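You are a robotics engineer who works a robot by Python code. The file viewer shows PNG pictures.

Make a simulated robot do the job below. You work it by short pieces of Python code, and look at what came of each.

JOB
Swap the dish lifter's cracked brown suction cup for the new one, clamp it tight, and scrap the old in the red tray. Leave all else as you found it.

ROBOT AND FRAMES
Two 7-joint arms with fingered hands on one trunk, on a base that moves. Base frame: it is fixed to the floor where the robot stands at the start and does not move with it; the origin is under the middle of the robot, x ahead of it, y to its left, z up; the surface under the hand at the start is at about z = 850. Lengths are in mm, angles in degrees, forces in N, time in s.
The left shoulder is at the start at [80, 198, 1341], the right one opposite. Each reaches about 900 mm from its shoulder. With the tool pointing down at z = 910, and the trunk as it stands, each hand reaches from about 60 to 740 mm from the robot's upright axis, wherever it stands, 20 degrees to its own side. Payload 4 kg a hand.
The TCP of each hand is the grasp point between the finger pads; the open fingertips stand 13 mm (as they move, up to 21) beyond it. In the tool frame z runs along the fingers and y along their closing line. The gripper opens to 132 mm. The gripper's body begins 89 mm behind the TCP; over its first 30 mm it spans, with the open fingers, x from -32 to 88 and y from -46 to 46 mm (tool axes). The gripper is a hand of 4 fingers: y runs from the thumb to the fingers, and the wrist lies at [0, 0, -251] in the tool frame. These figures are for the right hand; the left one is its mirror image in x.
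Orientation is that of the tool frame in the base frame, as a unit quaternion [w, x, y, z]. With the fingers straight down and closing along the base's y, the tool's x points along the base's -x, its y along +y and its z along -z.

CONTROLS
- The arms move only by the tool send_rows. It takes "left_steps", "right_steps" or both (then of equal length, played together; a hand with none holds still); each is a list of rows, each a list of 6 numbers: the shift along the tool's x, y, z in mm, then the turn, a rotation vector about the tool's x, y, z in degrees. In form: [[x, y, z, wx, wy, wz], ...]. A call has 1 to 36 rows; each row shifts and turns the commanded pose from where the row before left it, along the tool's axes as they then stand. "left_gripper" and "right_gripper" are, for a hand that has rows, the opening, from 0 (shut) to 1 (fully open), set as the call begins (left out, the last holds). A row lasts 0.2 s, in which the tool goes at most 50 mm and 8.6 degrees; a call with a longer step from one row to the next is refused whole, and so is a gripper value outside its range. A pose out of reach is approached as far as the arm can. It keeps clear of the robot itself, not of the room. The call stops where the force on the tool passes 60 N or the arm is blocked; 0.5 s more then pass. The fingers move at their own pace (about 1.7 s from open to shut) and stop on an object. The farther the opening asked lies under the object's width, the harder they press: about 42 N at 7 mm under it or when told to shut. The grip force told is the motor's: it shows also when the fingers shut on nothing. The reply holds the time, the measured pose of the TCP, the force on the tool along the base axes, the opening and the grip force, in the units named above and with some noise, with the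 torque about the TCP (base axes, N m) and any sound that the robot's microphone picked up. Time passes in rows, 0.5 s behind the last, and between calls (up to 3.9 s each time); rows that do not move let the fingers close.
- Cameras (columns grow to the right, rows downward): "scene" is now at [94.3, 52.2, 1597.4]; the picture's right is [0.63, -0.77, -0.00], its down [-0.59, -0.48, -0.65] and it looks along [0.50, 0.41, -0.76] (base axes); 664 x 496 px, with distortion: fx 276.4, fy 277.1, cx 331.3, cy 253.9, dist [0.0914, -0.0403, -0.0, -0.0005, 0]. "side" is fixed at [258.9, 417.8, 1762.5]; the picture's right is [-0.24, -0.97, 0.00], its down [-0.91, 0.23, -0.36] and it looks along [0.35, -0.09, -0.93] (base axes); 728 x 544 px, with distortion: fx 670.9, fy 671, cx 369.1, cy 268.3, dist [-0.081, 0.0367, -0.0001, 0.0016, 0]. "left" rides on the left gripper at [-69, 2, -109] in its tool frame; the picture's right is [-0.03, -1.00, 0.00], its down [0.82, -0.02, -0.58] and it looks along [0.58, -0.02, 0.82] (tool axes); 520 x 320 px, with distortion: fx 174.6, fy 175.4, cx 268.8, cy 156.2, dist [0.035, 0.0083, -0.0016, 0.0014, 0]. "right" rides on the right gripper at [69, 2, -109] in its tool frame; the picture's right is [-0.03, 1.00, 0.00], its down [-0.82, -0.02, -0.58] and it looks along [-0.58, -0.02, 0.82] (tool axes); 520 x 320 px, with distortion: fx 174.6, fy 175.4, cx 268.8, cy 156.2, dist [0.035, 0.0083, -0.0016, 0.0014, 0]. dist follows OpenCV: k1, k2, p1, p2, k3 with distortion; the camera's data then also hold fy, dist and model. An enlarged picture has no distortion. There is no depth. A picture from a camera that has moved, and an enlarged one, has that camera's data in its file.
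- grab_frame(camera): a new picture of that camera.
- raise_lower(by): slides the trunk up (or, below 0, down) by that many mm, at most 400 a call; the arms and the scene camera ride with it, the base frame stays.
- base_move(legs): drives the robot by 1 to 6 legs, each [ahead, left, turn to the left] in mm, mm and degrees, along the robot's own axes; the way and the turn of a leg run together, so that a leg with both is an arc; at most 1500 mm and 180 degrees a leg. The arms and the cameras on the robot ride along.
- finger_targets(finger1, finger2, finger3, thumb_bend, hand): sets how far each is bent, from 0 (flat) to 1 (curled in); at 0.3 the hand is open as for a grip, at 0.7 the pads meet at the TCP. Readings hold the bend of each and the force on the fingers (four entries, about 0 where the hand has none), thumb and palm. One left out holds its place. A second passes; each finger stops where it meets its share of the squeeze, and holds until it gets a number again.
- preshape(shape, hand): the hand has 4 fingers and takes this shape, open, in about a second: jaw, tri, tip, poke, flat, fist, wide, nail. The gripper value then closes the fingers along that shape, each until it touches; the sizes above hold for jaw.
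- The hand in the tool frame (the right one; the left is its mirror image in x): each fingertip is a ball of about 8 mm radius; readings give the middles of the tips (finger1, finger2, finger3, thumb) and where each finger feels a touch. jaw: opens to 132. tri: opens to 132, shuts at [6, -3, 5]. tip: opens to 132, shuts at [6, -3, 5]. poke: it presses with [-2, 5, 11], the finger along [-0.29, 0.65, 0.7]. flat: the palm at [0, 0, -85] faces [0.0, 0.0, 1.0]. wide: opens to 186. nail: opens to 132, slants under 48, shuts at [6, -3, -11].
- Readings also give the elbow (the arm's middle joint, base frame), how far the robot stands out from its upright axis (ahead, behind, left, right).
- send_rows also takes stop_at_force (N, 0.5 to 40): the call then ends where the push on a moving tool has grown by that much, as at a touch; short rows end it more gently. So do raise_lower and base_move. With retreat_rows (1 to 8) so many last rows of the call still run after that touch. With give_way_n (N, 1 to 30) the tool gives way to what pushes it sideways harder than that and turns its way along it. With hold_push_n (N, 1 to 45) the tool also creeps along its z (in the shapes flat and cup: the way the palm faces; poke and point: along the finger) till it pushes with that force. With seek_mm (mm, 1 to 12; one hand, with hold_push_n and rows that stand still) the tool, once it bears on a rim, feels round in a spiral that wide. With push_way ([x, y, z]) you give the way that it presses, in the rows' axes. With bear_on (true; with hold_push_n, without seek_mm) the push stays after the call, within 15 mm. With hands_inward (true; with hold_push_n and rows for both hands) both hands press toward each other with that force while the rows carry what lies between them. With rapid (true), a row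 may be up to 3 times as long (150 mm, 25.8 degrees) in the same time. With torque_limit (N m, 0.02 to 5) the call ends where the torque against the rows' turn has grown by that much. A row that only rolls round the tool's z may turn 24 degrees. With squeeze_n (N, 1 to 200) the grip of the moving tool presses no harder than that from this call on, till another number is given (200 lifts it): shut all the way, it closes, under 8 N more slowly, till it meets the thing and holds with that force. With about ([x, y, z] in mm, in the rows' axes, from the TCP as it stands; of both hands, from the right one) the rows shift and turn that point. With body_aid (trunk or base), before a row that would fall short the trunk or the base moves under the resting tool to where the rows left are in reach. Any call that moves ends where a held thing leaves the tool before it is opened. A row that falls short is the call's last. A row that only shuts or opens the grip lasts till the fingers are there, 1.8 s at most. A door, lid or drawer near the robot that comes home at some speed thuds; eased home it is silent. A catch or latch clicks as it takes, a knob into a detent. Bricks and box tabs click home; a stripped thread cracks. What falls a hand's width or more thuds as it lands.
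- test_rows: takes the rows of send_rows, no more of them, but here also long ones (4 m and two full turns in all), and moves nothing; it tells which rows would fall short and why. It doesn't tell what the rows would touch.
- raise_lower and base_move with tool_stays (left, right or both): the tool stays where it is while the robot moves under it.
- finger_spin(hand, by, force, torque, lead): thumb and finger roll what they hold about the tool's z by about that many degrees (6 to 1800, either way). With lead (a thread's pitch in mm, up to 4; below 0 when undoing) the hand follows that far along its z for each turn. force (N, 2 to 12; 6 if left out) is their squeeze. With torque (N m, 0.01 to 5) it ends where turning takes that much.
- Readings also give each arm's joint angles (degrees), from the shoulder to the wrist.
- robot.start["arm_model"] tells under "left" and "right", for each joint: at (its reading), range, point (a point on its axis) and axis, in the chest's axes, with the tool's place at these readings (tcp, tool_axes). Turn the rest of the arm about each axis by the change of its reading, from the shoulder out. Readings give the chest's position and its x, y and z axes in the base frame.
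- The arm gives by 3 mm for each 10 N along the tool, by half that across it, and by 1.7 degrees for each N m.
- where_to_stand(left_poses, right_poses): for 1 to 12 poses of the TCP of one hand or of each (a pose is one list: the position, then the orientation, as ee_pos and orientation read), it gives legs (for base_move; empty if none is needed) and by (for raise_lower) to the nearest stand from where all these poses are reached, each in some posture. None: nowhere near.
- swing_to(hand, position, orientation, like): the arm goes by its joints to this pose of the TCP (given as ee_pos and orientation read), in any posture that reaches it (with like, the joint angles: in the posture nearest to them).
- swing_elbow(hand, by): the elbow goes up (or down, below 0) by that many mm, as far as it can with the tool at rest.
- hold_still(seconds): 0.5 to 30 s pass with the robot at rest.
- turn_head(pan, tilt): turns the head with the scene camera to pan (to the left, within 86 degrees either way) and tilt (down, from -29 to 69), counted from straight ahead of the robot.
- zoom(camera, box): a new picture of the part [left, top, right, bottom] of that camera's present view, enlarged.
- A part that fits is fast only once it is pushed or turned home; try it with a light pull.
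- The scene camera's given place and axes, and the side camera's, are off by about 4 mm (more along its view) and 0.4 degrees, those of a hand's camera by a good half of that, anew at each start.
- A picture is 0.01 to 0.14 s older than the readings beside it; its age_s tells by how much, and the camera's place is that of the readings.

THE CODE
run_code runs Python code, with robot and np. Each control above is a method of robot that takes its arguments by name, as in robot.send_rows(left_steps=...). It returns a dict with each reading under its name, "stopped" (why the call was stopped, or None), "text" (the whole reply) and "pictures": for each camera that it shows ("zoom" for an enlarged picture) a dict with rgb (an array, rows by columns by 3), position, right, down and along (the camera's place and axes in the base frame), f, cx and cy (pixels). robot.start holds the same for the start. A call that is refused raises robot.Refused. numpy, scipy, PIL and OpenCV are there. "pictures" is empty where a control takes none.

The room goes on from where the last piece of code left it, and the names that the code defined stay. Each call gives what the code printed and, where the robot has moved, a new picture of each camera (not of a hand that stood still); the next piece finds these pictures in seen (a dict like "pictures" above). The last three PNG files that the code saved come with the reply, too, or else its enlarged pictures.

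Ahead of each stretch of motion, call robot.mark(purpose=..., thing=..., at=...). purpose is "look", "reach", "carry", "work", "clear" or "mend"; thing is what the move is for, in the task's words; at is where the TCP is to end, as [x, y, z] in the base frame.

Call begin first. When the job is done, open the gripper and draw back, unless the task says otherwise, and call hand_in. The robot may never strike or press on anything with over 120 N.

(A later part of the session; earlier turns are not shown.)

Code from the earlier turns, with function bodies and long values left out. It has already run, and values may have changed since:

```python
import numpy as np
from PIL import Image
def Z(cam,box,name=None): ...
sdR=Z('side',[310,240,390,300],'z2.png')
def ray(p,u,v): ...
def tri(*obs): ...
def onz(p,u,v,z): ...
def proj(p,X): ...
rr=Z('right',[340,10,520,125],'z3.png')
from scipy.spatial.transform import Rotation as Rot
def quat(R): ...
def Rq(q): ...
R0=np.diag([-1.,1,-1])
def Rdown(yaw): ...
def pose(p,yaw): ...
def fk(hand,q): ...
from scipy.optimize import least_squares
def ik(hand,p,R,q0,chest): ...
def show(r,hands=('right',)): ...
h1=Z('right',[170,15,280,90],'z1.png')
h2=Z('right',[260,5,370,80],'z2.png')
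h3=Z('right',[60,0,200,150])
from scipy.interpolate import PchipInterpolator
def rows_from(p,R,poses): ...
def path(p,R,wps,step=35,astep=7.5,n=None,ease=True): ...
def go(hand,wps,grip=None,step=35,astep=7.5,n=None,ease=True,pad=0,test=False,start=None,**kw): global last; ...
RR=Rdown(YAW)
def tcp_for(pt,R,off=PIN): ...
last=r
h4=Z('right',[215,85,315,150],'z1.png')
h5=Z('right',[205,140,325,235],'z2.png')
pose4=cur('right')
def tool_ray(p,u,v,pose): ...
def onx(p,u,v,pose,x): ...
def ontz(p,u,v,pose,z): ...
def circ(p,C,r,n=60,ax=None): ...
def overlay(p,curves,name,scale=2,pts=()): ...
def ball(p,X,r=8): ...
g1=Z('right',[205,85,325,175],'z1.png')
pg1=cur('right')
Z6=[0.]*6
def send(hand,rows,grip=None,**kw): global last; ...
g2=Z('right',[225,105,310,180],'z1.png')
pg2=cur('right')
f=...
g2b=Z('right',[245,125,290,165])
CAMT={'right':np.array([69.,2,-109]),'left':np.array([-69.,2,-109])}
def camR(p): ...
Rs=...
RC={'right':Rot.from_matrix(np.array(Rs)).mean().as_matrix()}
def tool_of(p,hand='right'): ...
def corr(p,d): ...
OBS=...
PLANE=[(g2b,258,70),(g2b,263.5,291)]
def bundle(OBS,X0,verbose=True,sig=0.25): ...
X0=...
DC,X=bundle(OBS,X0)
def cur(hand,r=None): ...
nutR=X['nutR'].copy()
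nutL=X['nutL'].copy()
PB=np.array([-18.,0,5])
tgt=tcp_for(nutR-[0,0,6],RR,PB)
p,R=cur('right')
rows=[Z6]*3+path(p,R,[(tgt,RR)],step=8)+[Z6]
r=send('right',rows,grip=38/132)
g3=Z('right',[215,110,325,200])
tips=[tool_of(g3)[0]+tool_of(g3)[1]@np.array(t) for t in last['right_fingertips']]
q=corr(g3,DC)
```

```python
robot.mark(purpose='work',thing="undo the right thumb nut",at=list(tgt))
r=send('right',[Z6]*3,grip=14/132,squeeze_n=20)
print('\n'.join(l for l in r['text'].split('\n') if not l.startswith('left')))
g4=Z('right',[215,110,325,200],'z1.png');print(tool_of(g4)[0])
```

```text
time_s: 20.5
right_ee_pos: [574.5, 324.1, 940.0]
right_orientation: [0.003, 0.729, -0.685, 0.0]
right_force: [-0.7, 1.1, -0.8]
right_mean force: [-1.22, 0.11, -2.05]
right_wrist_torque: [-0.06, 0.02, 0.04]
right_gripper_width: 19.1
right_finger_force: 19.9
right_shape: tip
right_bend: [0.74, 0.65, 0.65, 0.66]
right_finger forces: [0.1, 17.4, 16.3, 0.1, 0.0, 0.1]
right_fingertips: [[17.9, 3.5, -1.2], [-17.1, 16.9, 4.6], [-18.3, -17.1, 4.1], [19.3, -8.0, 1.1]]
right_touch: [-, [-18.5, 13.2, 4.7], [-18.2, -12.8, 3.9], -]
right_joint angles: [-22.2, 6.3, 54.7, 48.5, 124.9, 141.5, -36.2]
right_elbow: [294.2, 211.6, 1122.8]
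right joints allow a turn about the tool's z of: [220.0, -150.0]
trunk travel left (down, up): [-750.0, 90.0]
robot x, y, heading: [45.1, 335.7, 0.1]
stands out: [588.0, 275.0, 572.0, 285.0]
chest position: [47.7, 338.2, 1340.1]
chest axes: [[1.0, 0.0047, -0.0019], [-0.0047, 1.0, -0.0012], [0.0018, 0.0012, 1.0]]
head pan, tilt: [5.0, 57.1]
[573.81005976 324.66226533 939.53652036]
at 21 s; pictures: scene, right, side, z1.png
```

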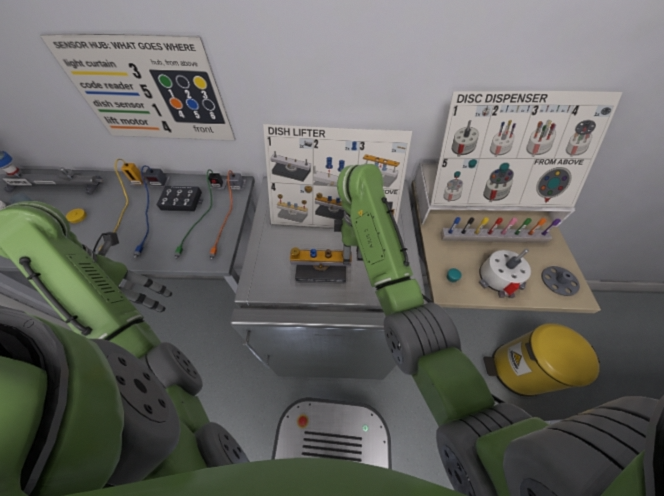

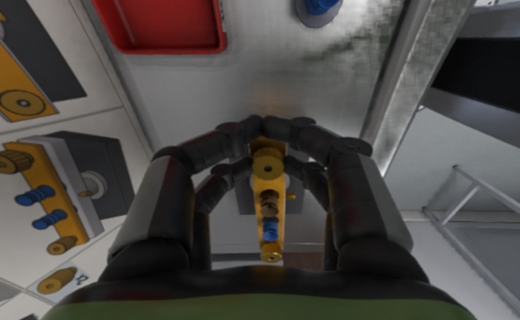

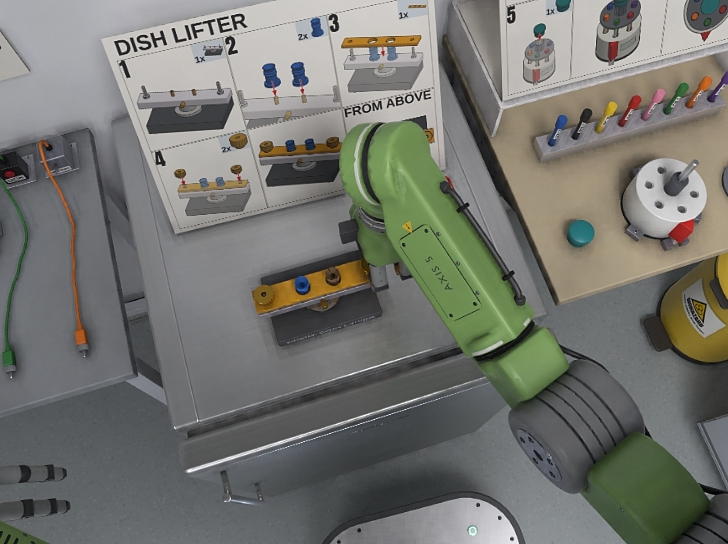

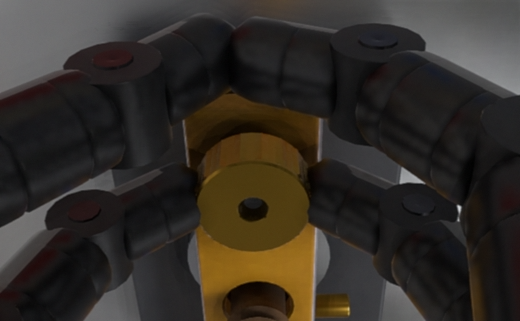

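```python
def brief(r,h='right'):
    ks=('ee_pos','force','mean force','wrist_torque','gripper_width','finger forces','touch')
    print('t',r['time_s'],'stop',r['stopped'],'|',' '.join(f"{k}={r.get(h+'_'+k)}" for k in ks if h+'_'+k in r),'q7',r[h+'_joint angles'][6])
    for l in r['text'].split('\n'):
        if any(w in l for w in ('sound','heard','click','thud','short','slip','left the')): print('   >>',l)
AB=[-18.3,0,5]
sdref=Z('side',[240,235,400,355])
r=send('right',[[0,0,0,0,0,-5]]*4,about=AB,torque_limit=0.8);brief(r)
print(r['text'][-600:])
g5=Z('right',[215,110,325,200],'z1.png')
a=Z('side',[240,235,400,355]);Image.fromarray(((a['rgb'].astype(int)+sdref['rgb'])//2).astype(np.uint8)).save('z2.png')
```

```text
t 21.8 stop None | ee_pos=[579.8, 324.6, 940.1] force=[-0.8, 0.5, -0.7] wrist_torque=[-0.03, -0.04, -0.01] gripper_width=19.1 finger forces=[0.0, 17.1, 16.7, 0.0, 0.1, 0.0] touch=[None, [-18.1, 12.3, 3.8], [-17.9, -12.0, 3.7], None] q7 -54.4
ght_fingertips: [[17.9, 3.5, -1.2], [-17.1, 16.9, 4.6], [-18.3, -17.1, 4.1], [19.3, -8.0, 1.1]]
right_touch: [-, [-18.1, 12.3, 3.8], [-17.9, -12.0, 3.7], -]
right_joint angles: [-22.0, 7.1, 56.5, 44.5, 127.1, 138.6, -54.4]
right_elbow: [301.5, 210.5, 1130.4]
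right joints allow a turn about the tool's z of: [240.0, -130.0]
trunk travel left (down, up): [-750.0, 90.0]
robot x, y, heading: [45.1, 335.7, 0.1]
stands out: [598.0, 275.0, 572.0, 284.0]
chest position: [47.8, 339.1, 1339.5]
chest axes: [[1.0, 0.0047, -0.0018], [-0.0047, 1.0, -0.0014], [0.0018, 0.0014, 1.0]]
head pan, tilt: [5.0, 57.1]
at 22 s; pictures: scene, right, side, z1.png, z2.png
```

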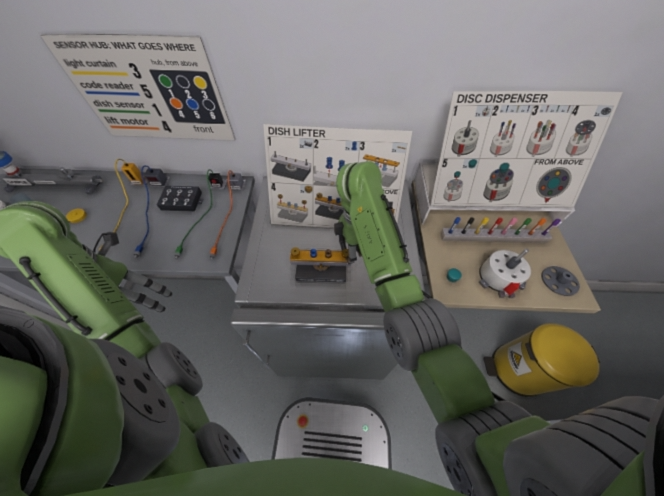

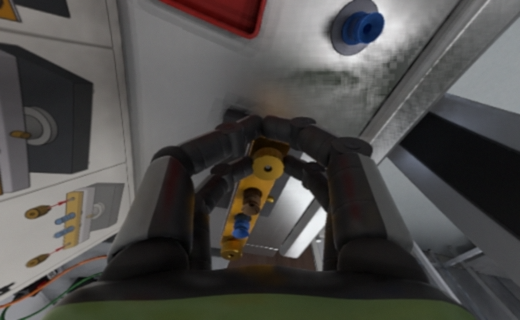

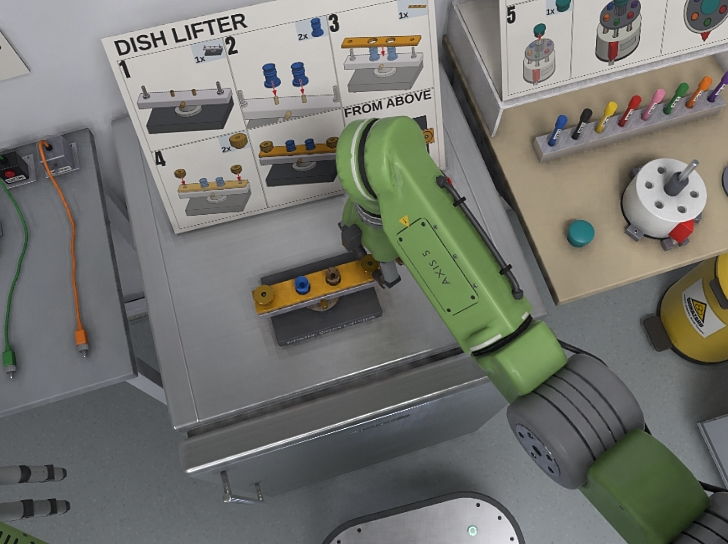

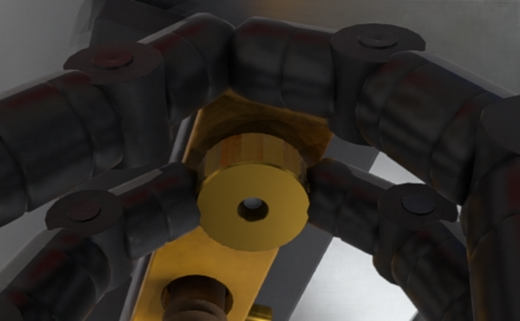

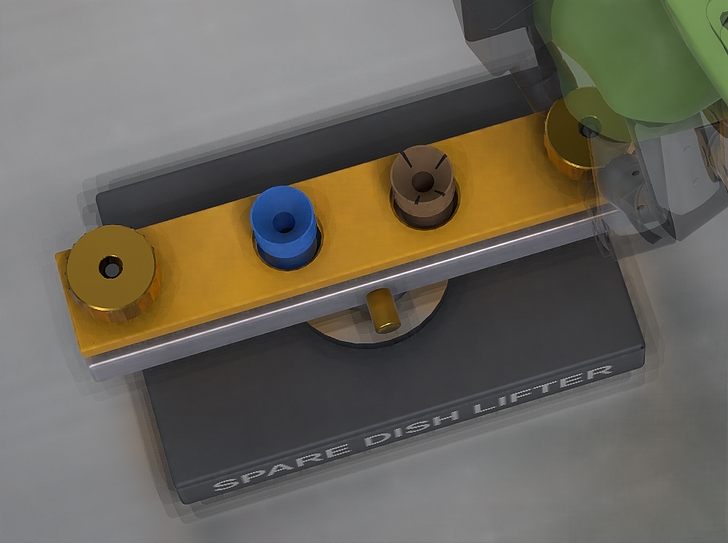

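```python
def turn_rows(deg,dz=0.,maxa=22):
    a=abs(deg);n=max(1,int(np.ceil(a/maxa+ (0.9 if a>40 else 0))))
    w=np.ones(n)
    if n>=3: w[0]=w[-1]=0.55
    w/=w.sum()
    return [[0,0,dz*k,0,0,deg*k] for k in w]
r=send('right',turn_rows(-100,-100/360)+[Z6]*2,about=AB,torque_limit=0.8);brief(r)
g6=Z('right',[215,110,325,200],'z1.png')
r=send('right',[Z6]+turn_rows(240),grip=30/132,about=AB);brief(r)
g7=Z('right',[215,110,325,200],'z2.png')
a=Z('side',[240,235,400,355]);Image.fromarray(((a['rgb'].astype(int)+sdref['rgb'])//2).astype(np.uint8)).save('z3.png')
```

```text
Traceback (most recent call last):
  File "code23", line 8, in <module>
    r=send('right',turn_rows(-100,-100/360)+[Z6]*2,about=AB,torque_limit=0.8);brief(r)
  File "code17", line 7, in send
    last=robot.send_rows(**a,**kw);return last
Refused: row 1 steps farther than a row can; nothing moved
at 22 s; pictures: scene, side
```

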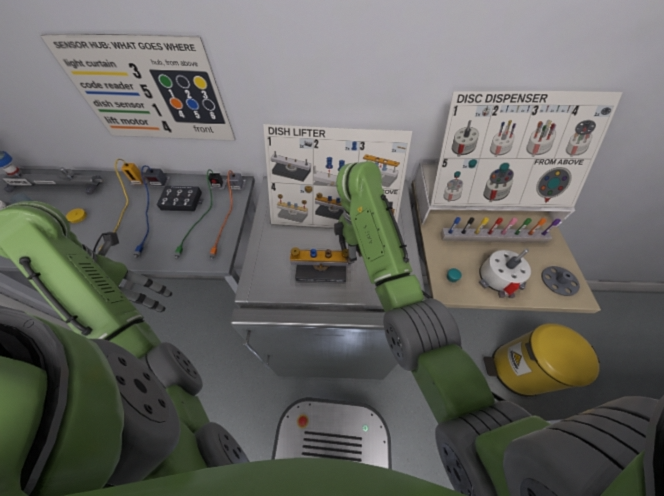

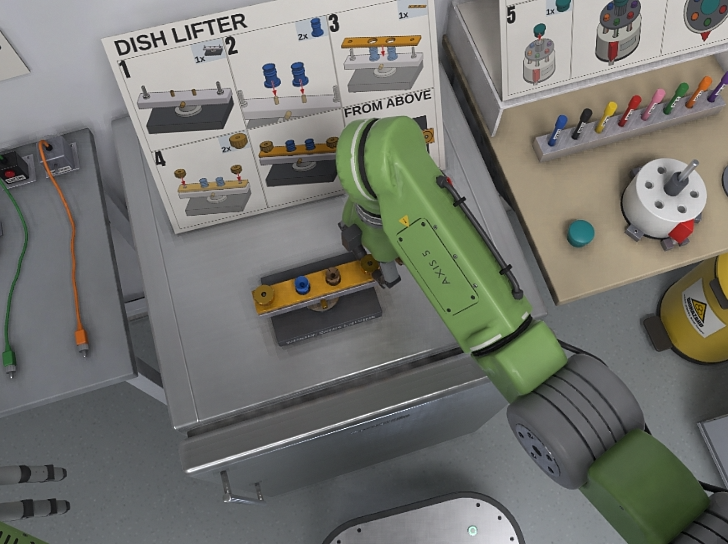

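```python
r=send('right',turn_rows(-100,-100/360,17)+[Z6]*2,about=AB,rapid=True);brief(r)
g6=Z('right',[215,110,325,200],'z1.png')
r=send('right',[Z6]*2+turn_rows(240),grip=30/132,about=AB,rapid=True);brief(r)
g7=Z('right',[215,110,325,200],'z2.png')
a=Z('side',[240,235,400,355]);Image.fromarray(((a['rgb'].astype(int)+sdref['rgb'])//2).astype(np.uint8)).save('z3.png')
for g in (g4,g5,g6,g7):
    P,R=tool_of(g);print((P+R@np.array(AB)).round(1),Rot.from_matrix(R@R0.T).as_euler('zyx',degrees=True).round(1))
```

```text
t 23.6 stop None | ee_pos=[587.9, 352.5, 939.8] force=[-2.0, -1.5, -0.2] mean force=[-2.01, -0.67, -0.85] wrist_torque=[0.07, 0.01, -0.04] gripper_width=19.0 finger forces=[0.1, 17.2, 17.6, 0.0, 0.1, 0.0] touch=[None, [-17.8, 11.9, 3.7], [-19.0, -12.4, 3.6], None] q7 -144.0
t 27.4 stop None | ee_pos=[556.5, 350.6, 939.8] force=[-0.2, 0.7, -0.6] wrist_torque=[0.01, -0.02, 0.03] gripper_width=30.3 finger forces=[0.2, 0.0, 0.0, 0.1, 0.0, 0.0] q7 75.7
[572.7 342.9 934.5] [93.4  0.2 -0.2]
[572.  341.9 935.4] [ 1.137e+02  2.000e-01 -1.000e-01]
[571.4 341.8 935. ] [-1.464e+02  3.000e-01 -1.000e-01]
[571.  343.2 935.5] [-26.5  -0.1  -0.5]
at 27 s; pictures: scene, right, side, z1.png, z2.png, z3.png
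```

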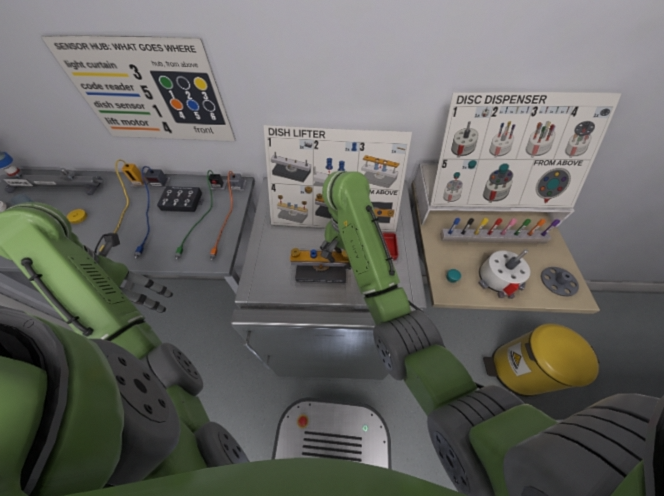

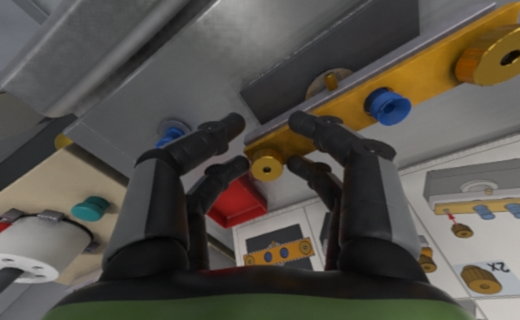

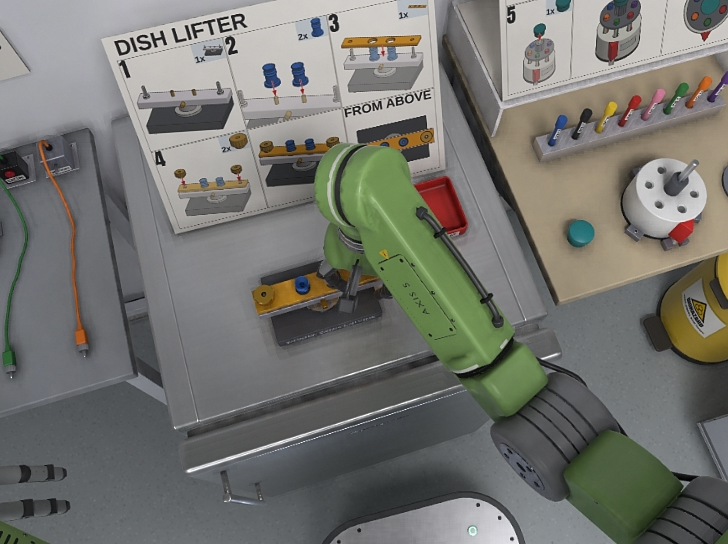

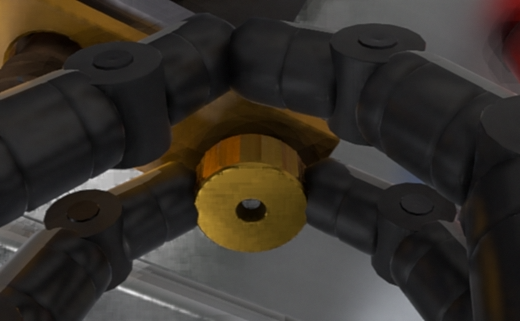

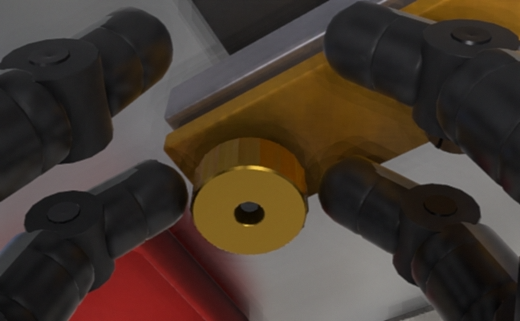

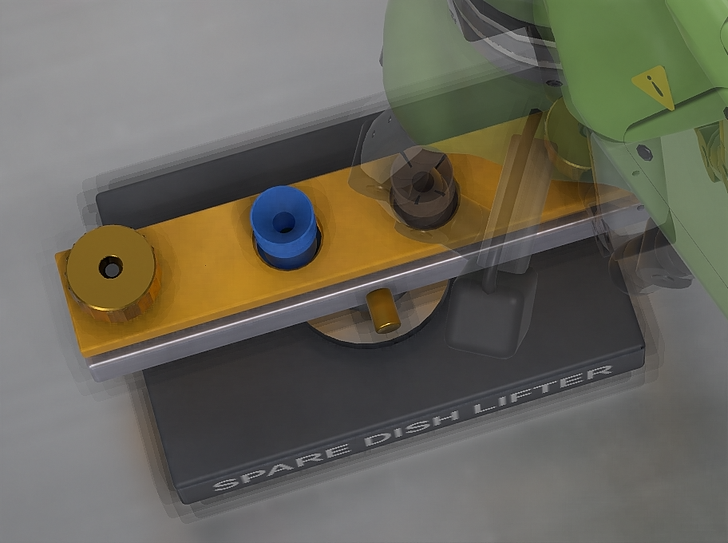

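```python
total=120
r=send('right',[Z6]*3,grip=14/132,squeeze_n=14);brief(r)
g8=Z('right',[215,110,325,200])
r=send('right',turn_rows(-240,-240/360,20)+[Z6]*3,about=AB,rapid=True);brief(r);total+=240
g9=Z('right',[215,110,325,200])
r=send('right',[Z6]*2+turn_rows(240,0,24),grip=33/132,about=AB,rapid=True);brief(r)
g10=Z('right',[215,110,325,200])
Image.fromarray(np.vstack([np.hstack([g7['rgb'],g8['rgb']]),np.hstack([g10['rgb'],g9['rgb']])])).save('z1.png')
for g in (g7,g8,g9,g10):
    P,R=tool_of(g);print((P+R@np.array(AB)).round(1),Rot.from_matrix(R@R0.T).as_euler('zyx',degrees=True).round(1))
```

```text
t 29.4 stop None | ee_pos=[556.2, 350.1, 939.7] force=[0.1, 0.2, -1.4] mean force=[0.02, -0.12, -0.48] wrist_torque=[0.0, 0.01, -0.04] gripper_width=18.0 finger forces=[0.0, 11.9, 11.8, 0.0, 0.0, 0.0] touch=[None, [-16.5, 13.3, 4.6], [-19.2, -13.3, 4.9], None] q7 75.4
t 32.7 stop None | ee_pos=[588.5, 352.9, 940.3] force=[-0.7, 1.1, -0.8] mean force=[-0.2, 2.0, -1.13] wrist_torque=[0.01, 0.0, -0.05] gripper_width=17.8 finger forces=[0.0, 11.7, 13.4, 0.1, 0.0, 0.0] touch=[None, [-18.3, 10.9, 4.0], [-18.5, -13.1, 5.3], None] q7 -143.5
t 36.4 stop None | ee_pos=[555.9, 350.6, 941.7] force=[-0.4, 0.5, -0.2] wrist_torque=[-0.02, -0.01, 0.03] gripper_width=34.6 finger forces=[0.1, 0.1, 0.0, 0.0, 0.0, 0.0] q7 72.6
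[571.  343.2 935.5] [-26.5  -0.1  -0.5]
[572.2 342.  935.5] [-26.2  -0.2  -0.4]
[571.2 343.1 936.1] [-146.4   -0.    -0.4]
[572.3 340.8 938. ] [-26.6   0.1  -0.1]
at 36 s; pictures: scene, right, side, z1.png
```

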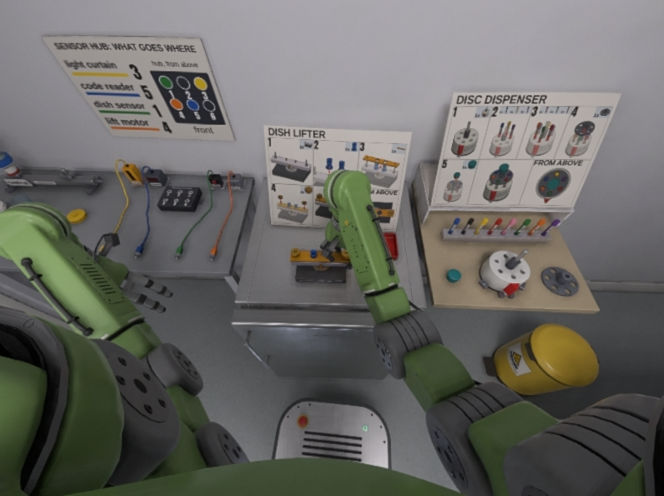

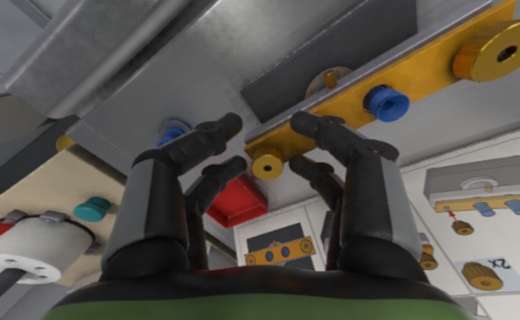

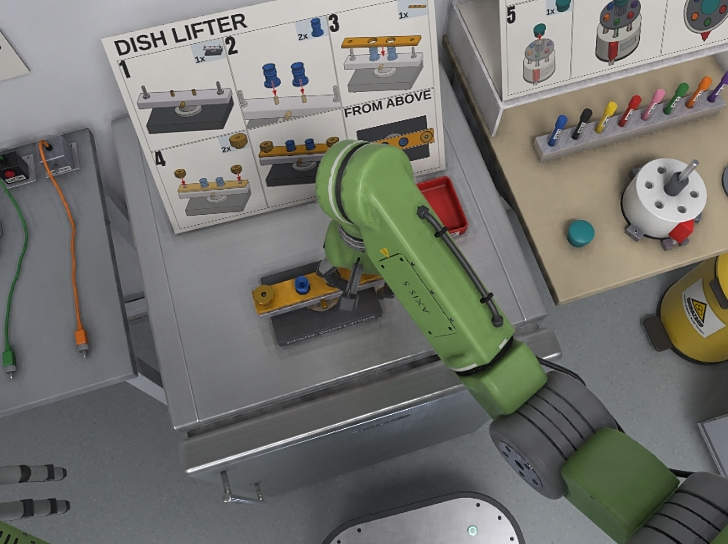

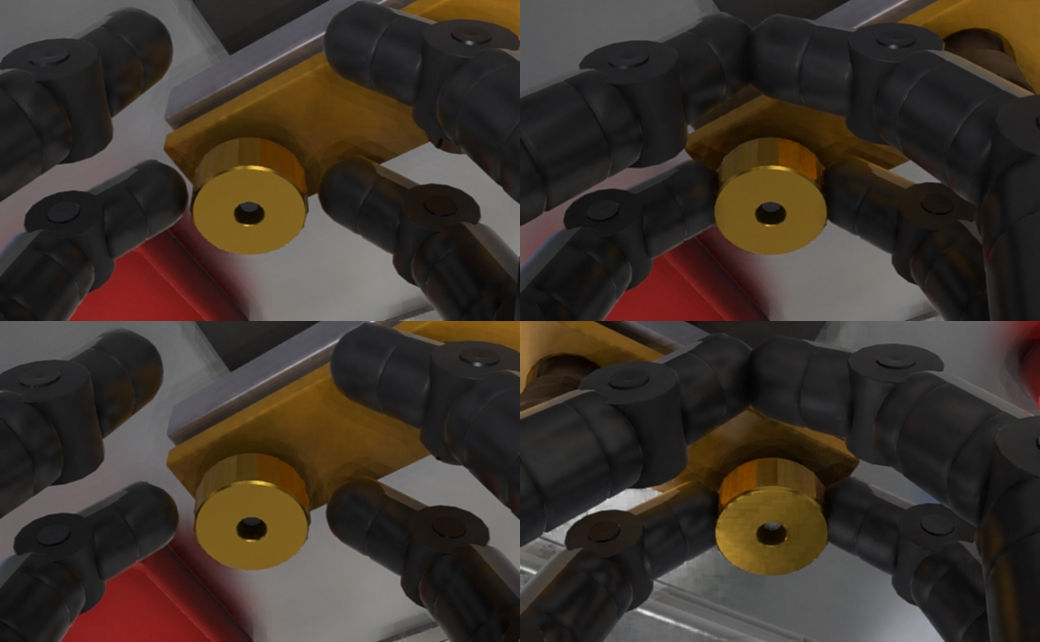

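```python
PULL=1.3
def undo_stroke(AB,pitch=1.0,deg=240,pull=PULL):
    r=send('right',[Z6],grip=14/132,squeeze_n=14)
    r=send('right',turn_rows(-deg,-pitch*deg/360-pull,21)+[Z6]*3,about=AB,rapid=True);brief(r)
    return r
def back(AB,deg=240,dz=PULL,grip=33):
    r=send('right',[Z6]+turn_rows(deg,dz,24.5),grip=grip/132,about=AB,rapid=True)
    if r['stopped']:brief(r)
    return r
ims=[]
for i in range(3):
    r=undo_stroke(AB);total+=240
    ims.append(Z('right',[215,110,325,200])['rgb'])
    if r['stopped'] or r['right_mean force'][2]>-1.5: print('maybe free');break
    back(AB)
print(total)
g11=Z('right',[215,110,325,200]);ims.append(g11['rgb'])
def sheet(ims,name,cols=2):
    ims=list(ims)
    while len(ims)%cols: ims.append(np.zeros_like(ims[0]))
    Image.fromarray(np.vstack([np.hstack(ims[i:i+cols]) for i in range(0,len(ims),cols)])).save(name)
sheet(ims,'z1.png')
```

```text
t 41.4 stop None | ee_pos=[588.0, 352.1, 943.3] force=[-0.4, 1.2, -3.0] mean force=[-0.23, 1.51, -3.52] wrist_torque=[0.06, -0.06, -0.04] gripper_width=16.9 finger forces=[0.0, 11.7, 12.6, 0.0, 0.1, 0.1] touch=[None, [-19.4, 12.1, 4.7], [-18.4, -12.9, 5.2], None] q7 -142.8
t 49.7 stop None | ee_pos=[588.2, 351.0, 944.3] force=[-2.2, 1.0, -1.4] mean force=[-1.71, 0.8, -1.34] wrist_torque=[-0.01, -0.02, -0.08] gripper_width=17.7 finger forces=[0.0, 11.2, 12.8, 0.1, 0.0, 0.0] touch=[None, [-18.3, 11.1, 4.9], [-19.2, -12.9, 4.9], None] q7 -143.8
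maybe free
840
at 50 s; pictures: scene, right, side, z1.png
```

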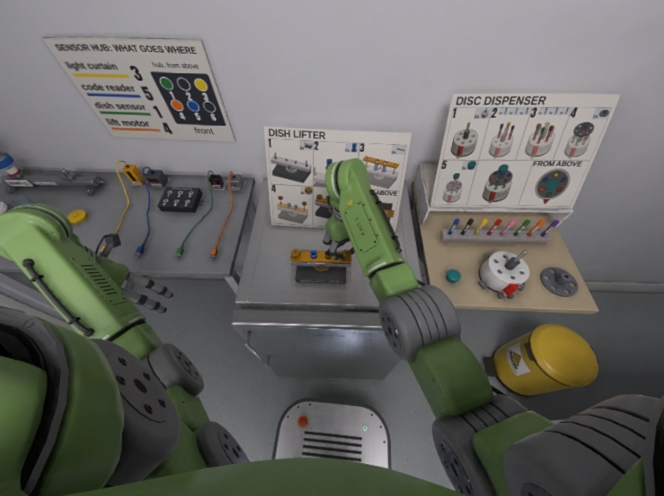

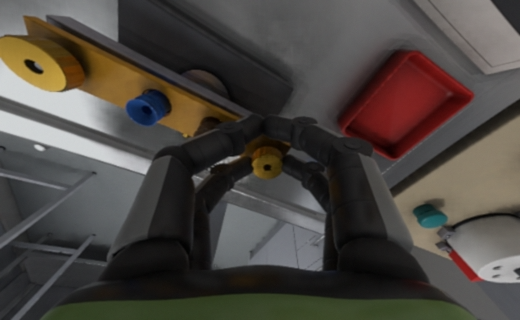

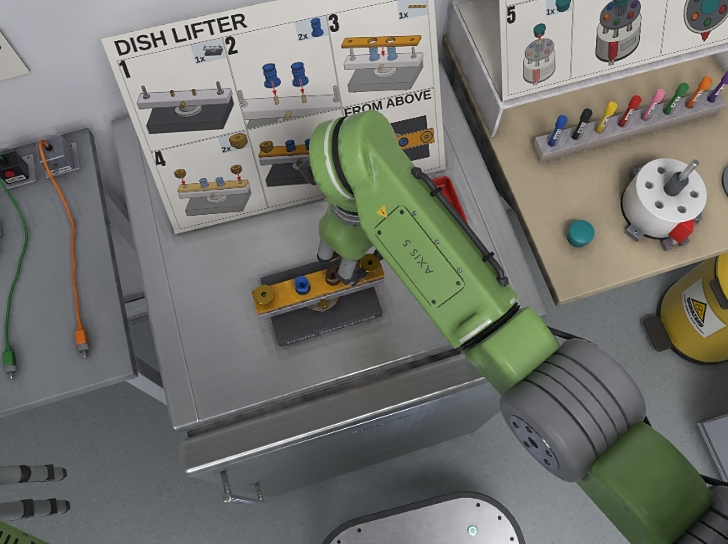

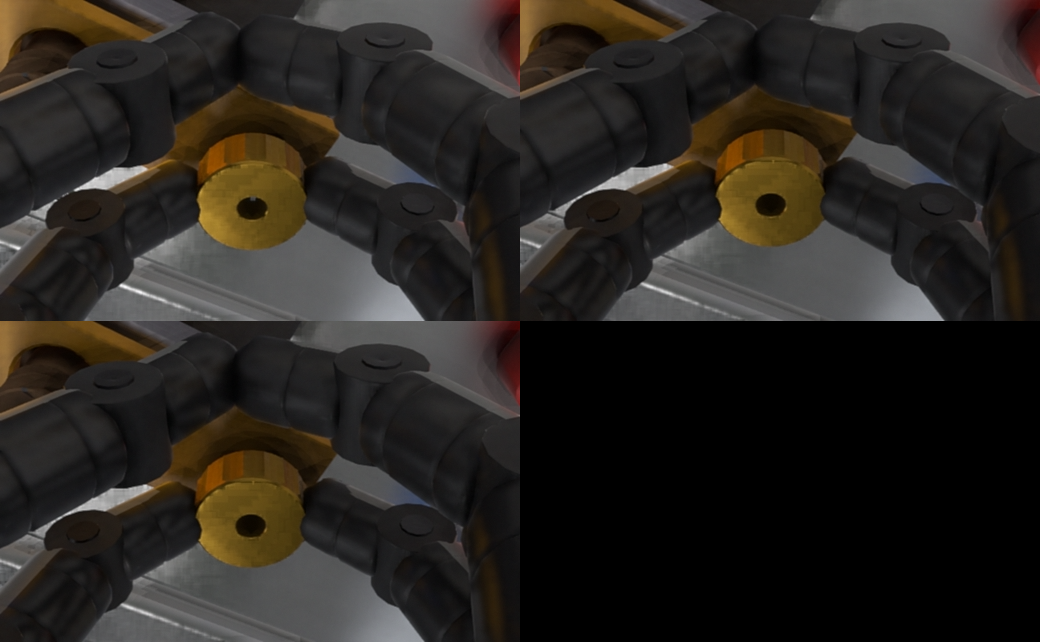

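```python
robot.mark(purpose='carry',thing="right thumb nut",at=[588,352,965])
r=send('right',[[0,0,-1.5,0,0,0]]*2+[[0,0,-3,0,0,0]]*6+[Z6]*2,stop_at_force=4);brief(r)
g12=Z('right',[215,110,325,200],'z1.png')
a=Z('side',[310,230,400,300],'z2.png')
```

```text
t 50.9 stop stopped in row 3 (right hand): the force on the tool changed by as much as was asked; the commanded pose now lies on the row's line, as far along as the tool got | ee_pos=[588.3, 350.9, 944.6] force=[-1.2, 0.1, -3.0] wrist_torque=[0.01, -0.08, -0.02] gripper_width=17.6 finger forces=[0.0, 11.3, 12.0, 0.0, 0.0, 0.1] touch=[None, [-17.7, 11.9, 5.2], [-19.3, -12.7, 4.5], None] q7 -143.7
at 51 s; pictures: scene, side, z1.png, z2.png
```

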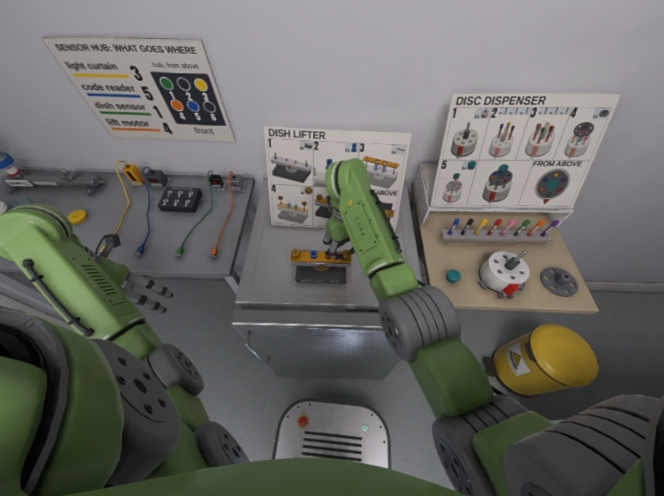

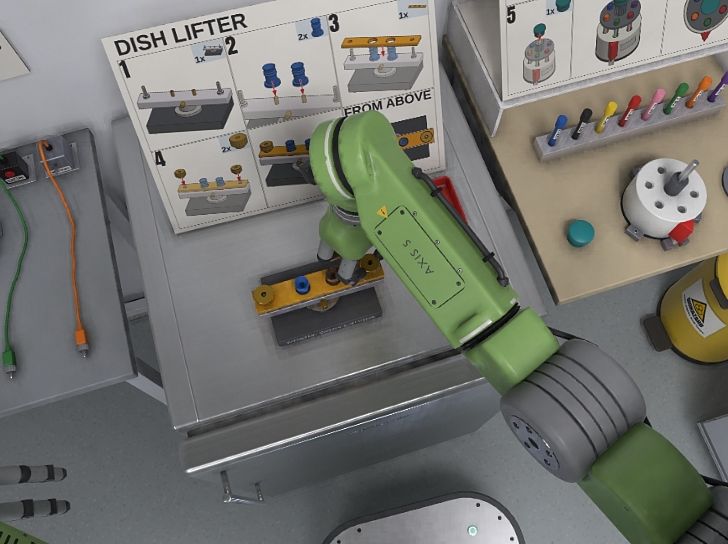

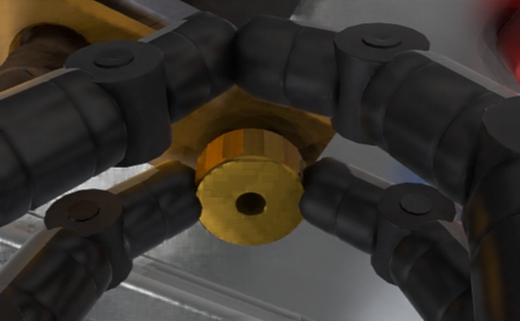

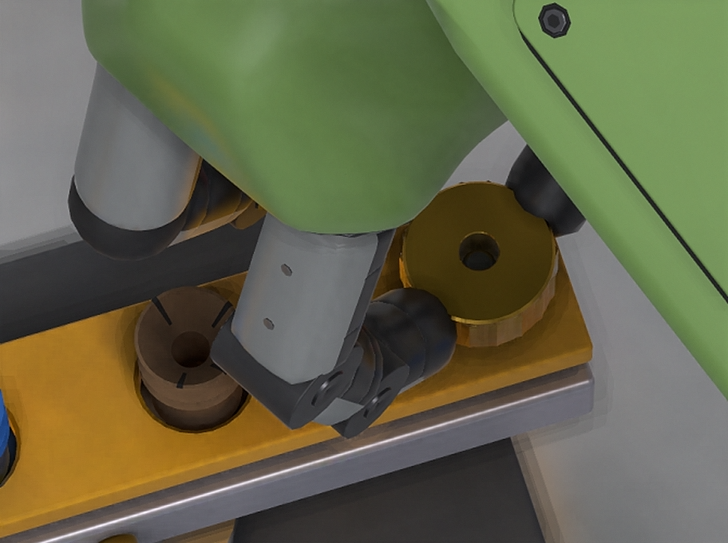

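```python
a=Z('side',[355,250,385,278]);overlay(a,[],'z1.png',scale=1)
o,d=ray(sdR,543,208);P0=o+d*((942-o[2])/d[2])
print([ (dz,proj(a,P0+[0,0,dz]).round(1)) for dz in (0,2,4,6)])
overlay(a,[circ(a,P0+[0,0,dz],3.3) for dz in (0,4)],'z1.png',scale=1)
```

```text
[(0, array([361.3, 257.2])), (2, array([361.4, 248.8])), (4, array([361.4, 240.3])), (6, array([361.4, 231.8]))]
at 51 s; pictures: z1.png
```

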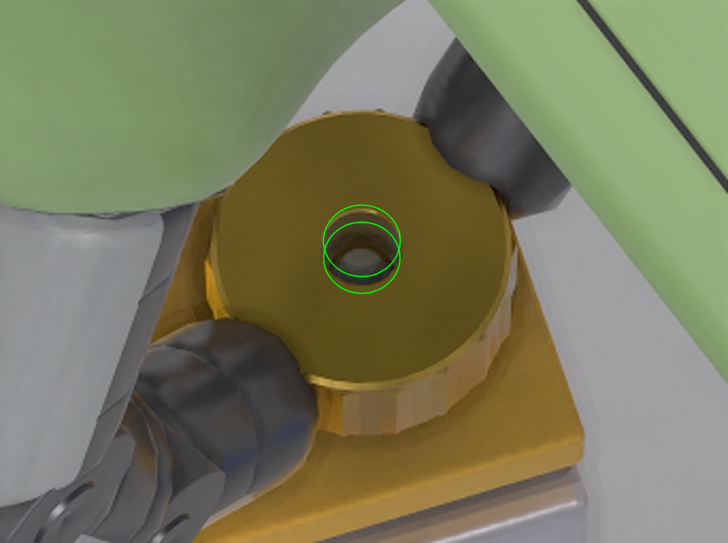

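```python
def top_edge(p,col,w=6):
    im=p['rgb'][:,col-w:col+w+1].astype(float).mean(1)
    s=(im[:,0]-im[:,2])/(im.sum(1)+1)
    k=np.where(s>0.12)[0]
    return int(k[0]) if len(k) else None
e0=top_edge(a,361);print(e0)
robot.mark(purpose='work',thing="undo the right thumb nut",at=[588,352,950])
PULL=1.6
dz=2.3
for i in range(6):
    back(AB,dz=dz);dz=PULL
    r=undo_stroke(AB,pull=PULL);total+=240
    a=Z('side',[355,250,385,278]);rise=2.35+(e0-top_edge(a,361))/4.25
    print('turns',round(total/360,2),'rise',round(rise,2))
    if r['stopped'] or rise>total/360+0.8: print('maybe free');break
g12=Z('right',[215,110,325,200],'z1.png');Image.fromarray(a['rgb']).save('z2.png')
```

```text
110
t 62.8 stop None | ee_pos=[588.7, 352.2, 943.0] force=[-2.6, 0.9, -2.5] mean force=[-2.96, 0.4, -2.56] wrist_torque=[0.04, -0.03, -0.06] gripper_width=18.0 finger forces=[0.0, 10.9, 13.0, 0.0, 0.0, 0.0] touch=[None, [-19.2, 13.0, 5.4], [-17.6, -13.0, 4.5], None] q7 -143.0
turns 3.0 rise 3.06
t 70.9 stop None | ee_pos=[586.7, 350.7, 943.8] force=[1.1, -0.6, -4.6] mean force=[-0.06, -1.49, -4.88] wrist_torque=[0.05, -0.04, 0.0] gripper_width=17.1 finger forces=[0.0, 12.3, 11.4, 0.0, 0.1, 0.0] touch=[None, [-18.1, 11.7, 4.8], [-18.6, -12.1, 5.4], None] q7 -143.4
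turns 3.67 rise 3.76
t 80.2 stop None | ee_pos=[587.1, 350.8, 946.2] force=[-3.3, -1.8, 1.9] mean force=[-3.36, -0.95, 0.65] wrist_torque=[-0.04, -0.01, 0.01] gripper_width=14.8 finger forces=[0.0, 13.0, 13.2, 0.0, 0.0, 0.1] touch=[None, [-16.8, 11.8, 5.7], [-16.9, -12.9, 5.5], None] q7 -143.8
turns 4.33 rise 5.88
maybe free
at 80 s; pictures: scene, side, z1.png, z2.png
```

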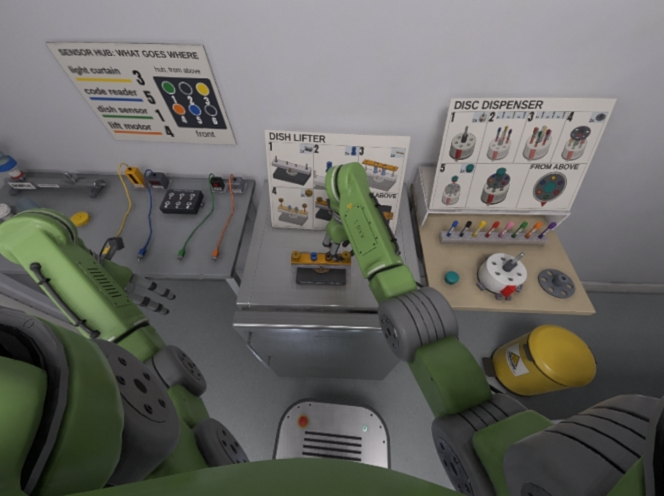

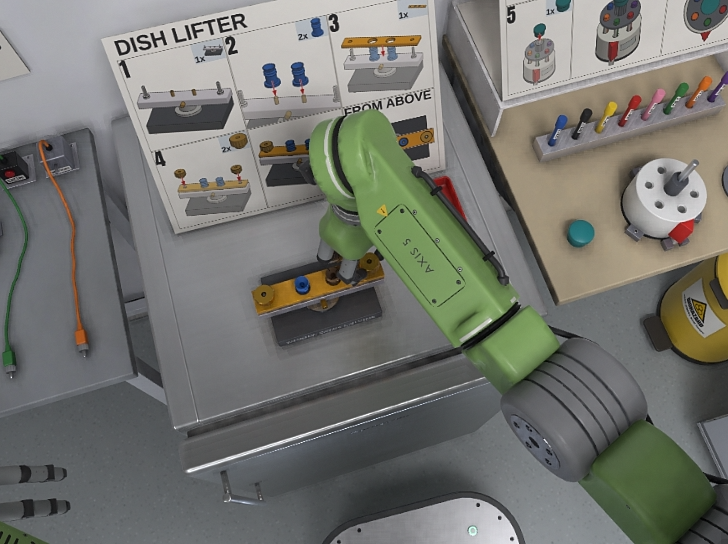

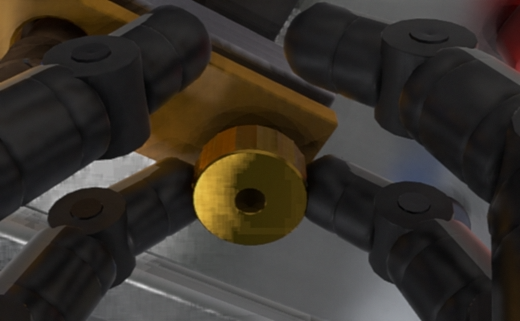

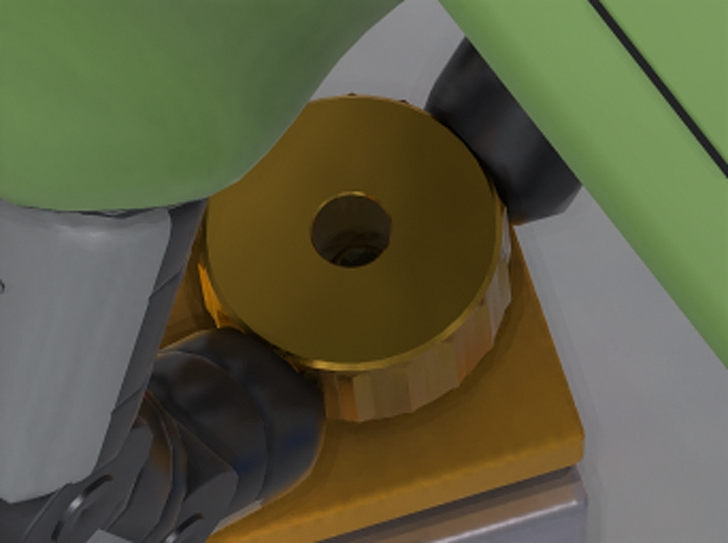

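```python
robot.mark(purpose='carry',thing="right thumb nut",at=[477,289,867])
p,R=cur('right');print(p)
sh=R.T@np.array([-0.5,-0.2,0])
r=send('right',[[sh[0],sh[1],-2,0,0,0]]+[[0,0,-4.5,0,0,0]]*5,stop_at_force=7);brief(r)
g13=Z('right',[215,110,325,200],'z1.png')
a=Z('side',[340,235,400,285],'z2.png')
```

```text
[585.78343188 352.09565627 945.65288625]
t 81.9 stop None | ee_pos=[587.4, 351.4, 970.0] force=[-0.3, 0.5, -1.1] wrist_torque=[-0.03, 0.01, 0.02] gripper_width=14.2 finger forces=[0.0, 16.2, 15.9, 0.0, 0.0, 0.1] touch=[None, [-17.2, 12.6, 5.8], [-17.3, -12.7, 5.6], None] q7 -146.2
at 82 s; pictures: scene, right, side, z1.png, z2.png
```

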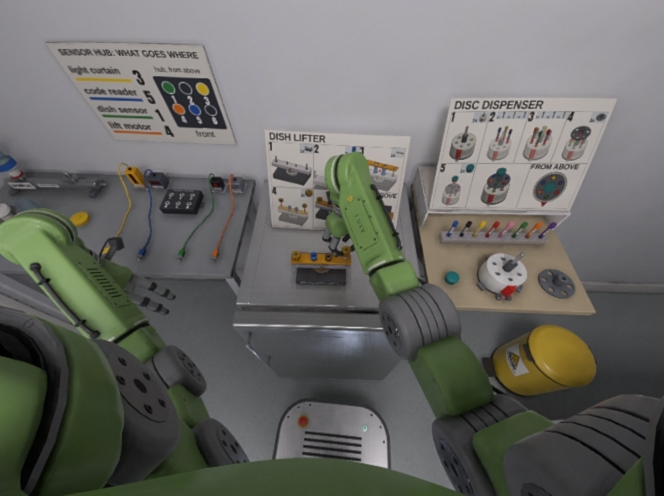

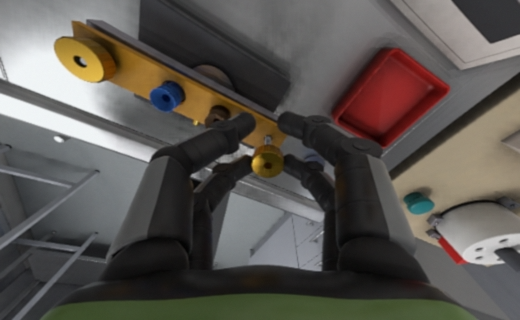

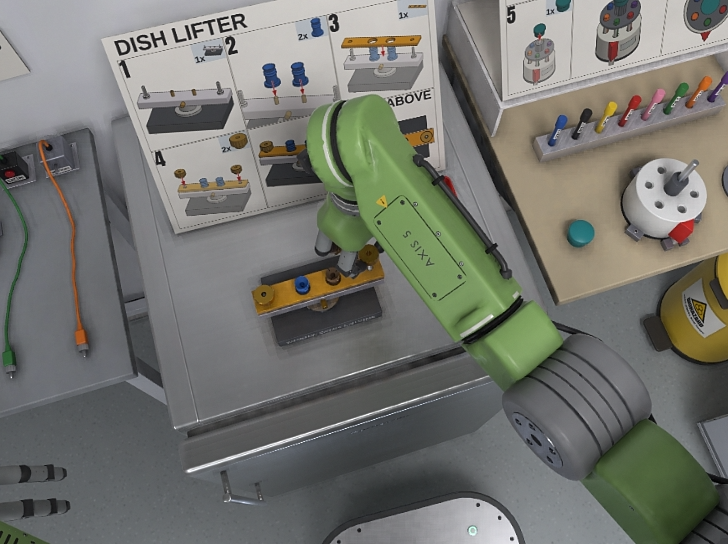

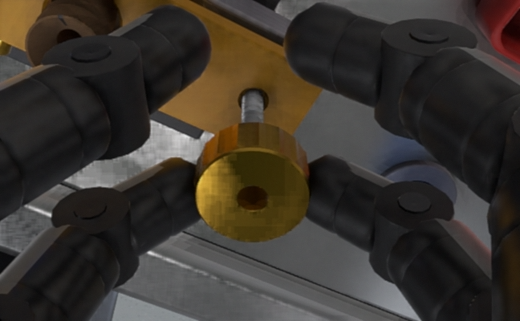

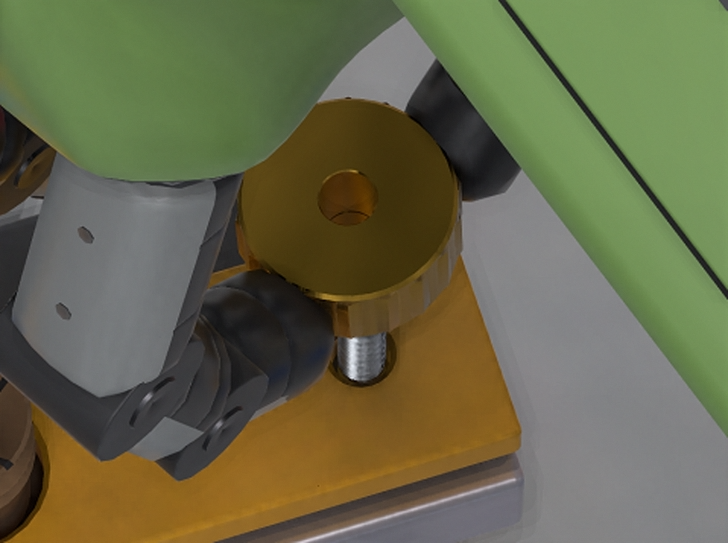

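```python
def yaw_of(R): return float(np.degrees(np.arctan2(-R[0,1],R[1,1])))
def fly(hand,wps,off=(0,0,0),grip=None,step=40,astep=15,pad=0,lead=0,test=False,start=None,yaw0=None,**kw):
    """wps: (point, yaw) for the tool point off; tool straight down"""
    off=np.array(off,float)
    p,R=start if start is not None else cur(hand)
    y0=yaw_of(R)
    if yaw0 is not None: y0+=360*round((yaw0-y0)/360)
    tilt=Rot.from_matrix(R@Rdown(y0).T).as_rotvec()
    K=np.array([np.r_[p+R@off,y0]]+[np.r_[w[0],w[1]] for w in wps],float)
    s=np.r_[0,np.cumsum([max(np.linalg.norm(d[:3])/step,abs(d[3])/astep,1e-3) for d in np.diff(K,axis=0)])]
    f=PchipInterpolator(s,K);N=max(1,int(np.ceil(s[-1]+1.2)))
    while True:
        w=np.ones(N)
        if N>=4: w[0]=w[-1]=0.45;w[1]=w[-2]=0.85
        t=np.clip(np.cumsum(w)/w.sum()*s[-1],0,s[-1]);poses=[]
        for x in t:
            k=f(x);Rk=Rot.from_rotvec(tilt*(1-x/s[-1])*1.0).as_matrix()@Rdown(k[3]);poses.append((k[:3]-Rk@off,Rk))
        rows=rows_from(p,R,poses);A=np.array(rows)
        ml,ma=np.linalg.norm(A[:,:3],axis=1).max(),np.linalg.norm(A[:,3:],axis=1).max()
        if ml<max(49,step*1.3) and ma<(25.5 if astep>8.5 else 8.5): break
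        N+=1
    rows=[Z6]*lead+rows+[Z6]*pad
    if test:
        print(len(rows),round(ml,1),round(ma,1),robot.test_rows(**{hand+'_steps':rows})['text']);return
    if ml>49.5 or ma>8.55: kw['rapid']=True
    return send(hand,rows,grip,**kw)
NB=np.array([-16.5,0,5.7])
spotR=np.array([495.,290.])
wps=[([530,308,962],125),([497,291,925],40),([495,290,872],3.65)]
fly('right',wps,NB,yaw0=213,test=True)
r=fly('right',wps,NB,yaw0=213);brief(r)
g14=Z('right',[195,90,345,210],'z1.png')
```

```text
16 20.8 14.4 every row is in reach
right fingertips at the last pose, as now bent (base frame): [[460.0, 303.0, 873.0], [496.0, 308.0, 872.0], [498.0, 274.0, 871.0], [461.0, 273.0, 872.0]]
t 85.6 stop None | ee_pos=[476.9, 288.6, 877.5] force=[-0.1, -0.8, -1.2] wrist_torque=[0.01, 0.0, 0.01] gripper_width=14.4 finger forces=[0.0, 18.9, 19.0, 0.1, 0.1, 0.0] touch=[None, [-17.1, 11.7, 5.5], [-16.1, -12.2, 5.2], None] q7 48.4
at 86 s; pictures: scene, right, side, z1.png
```

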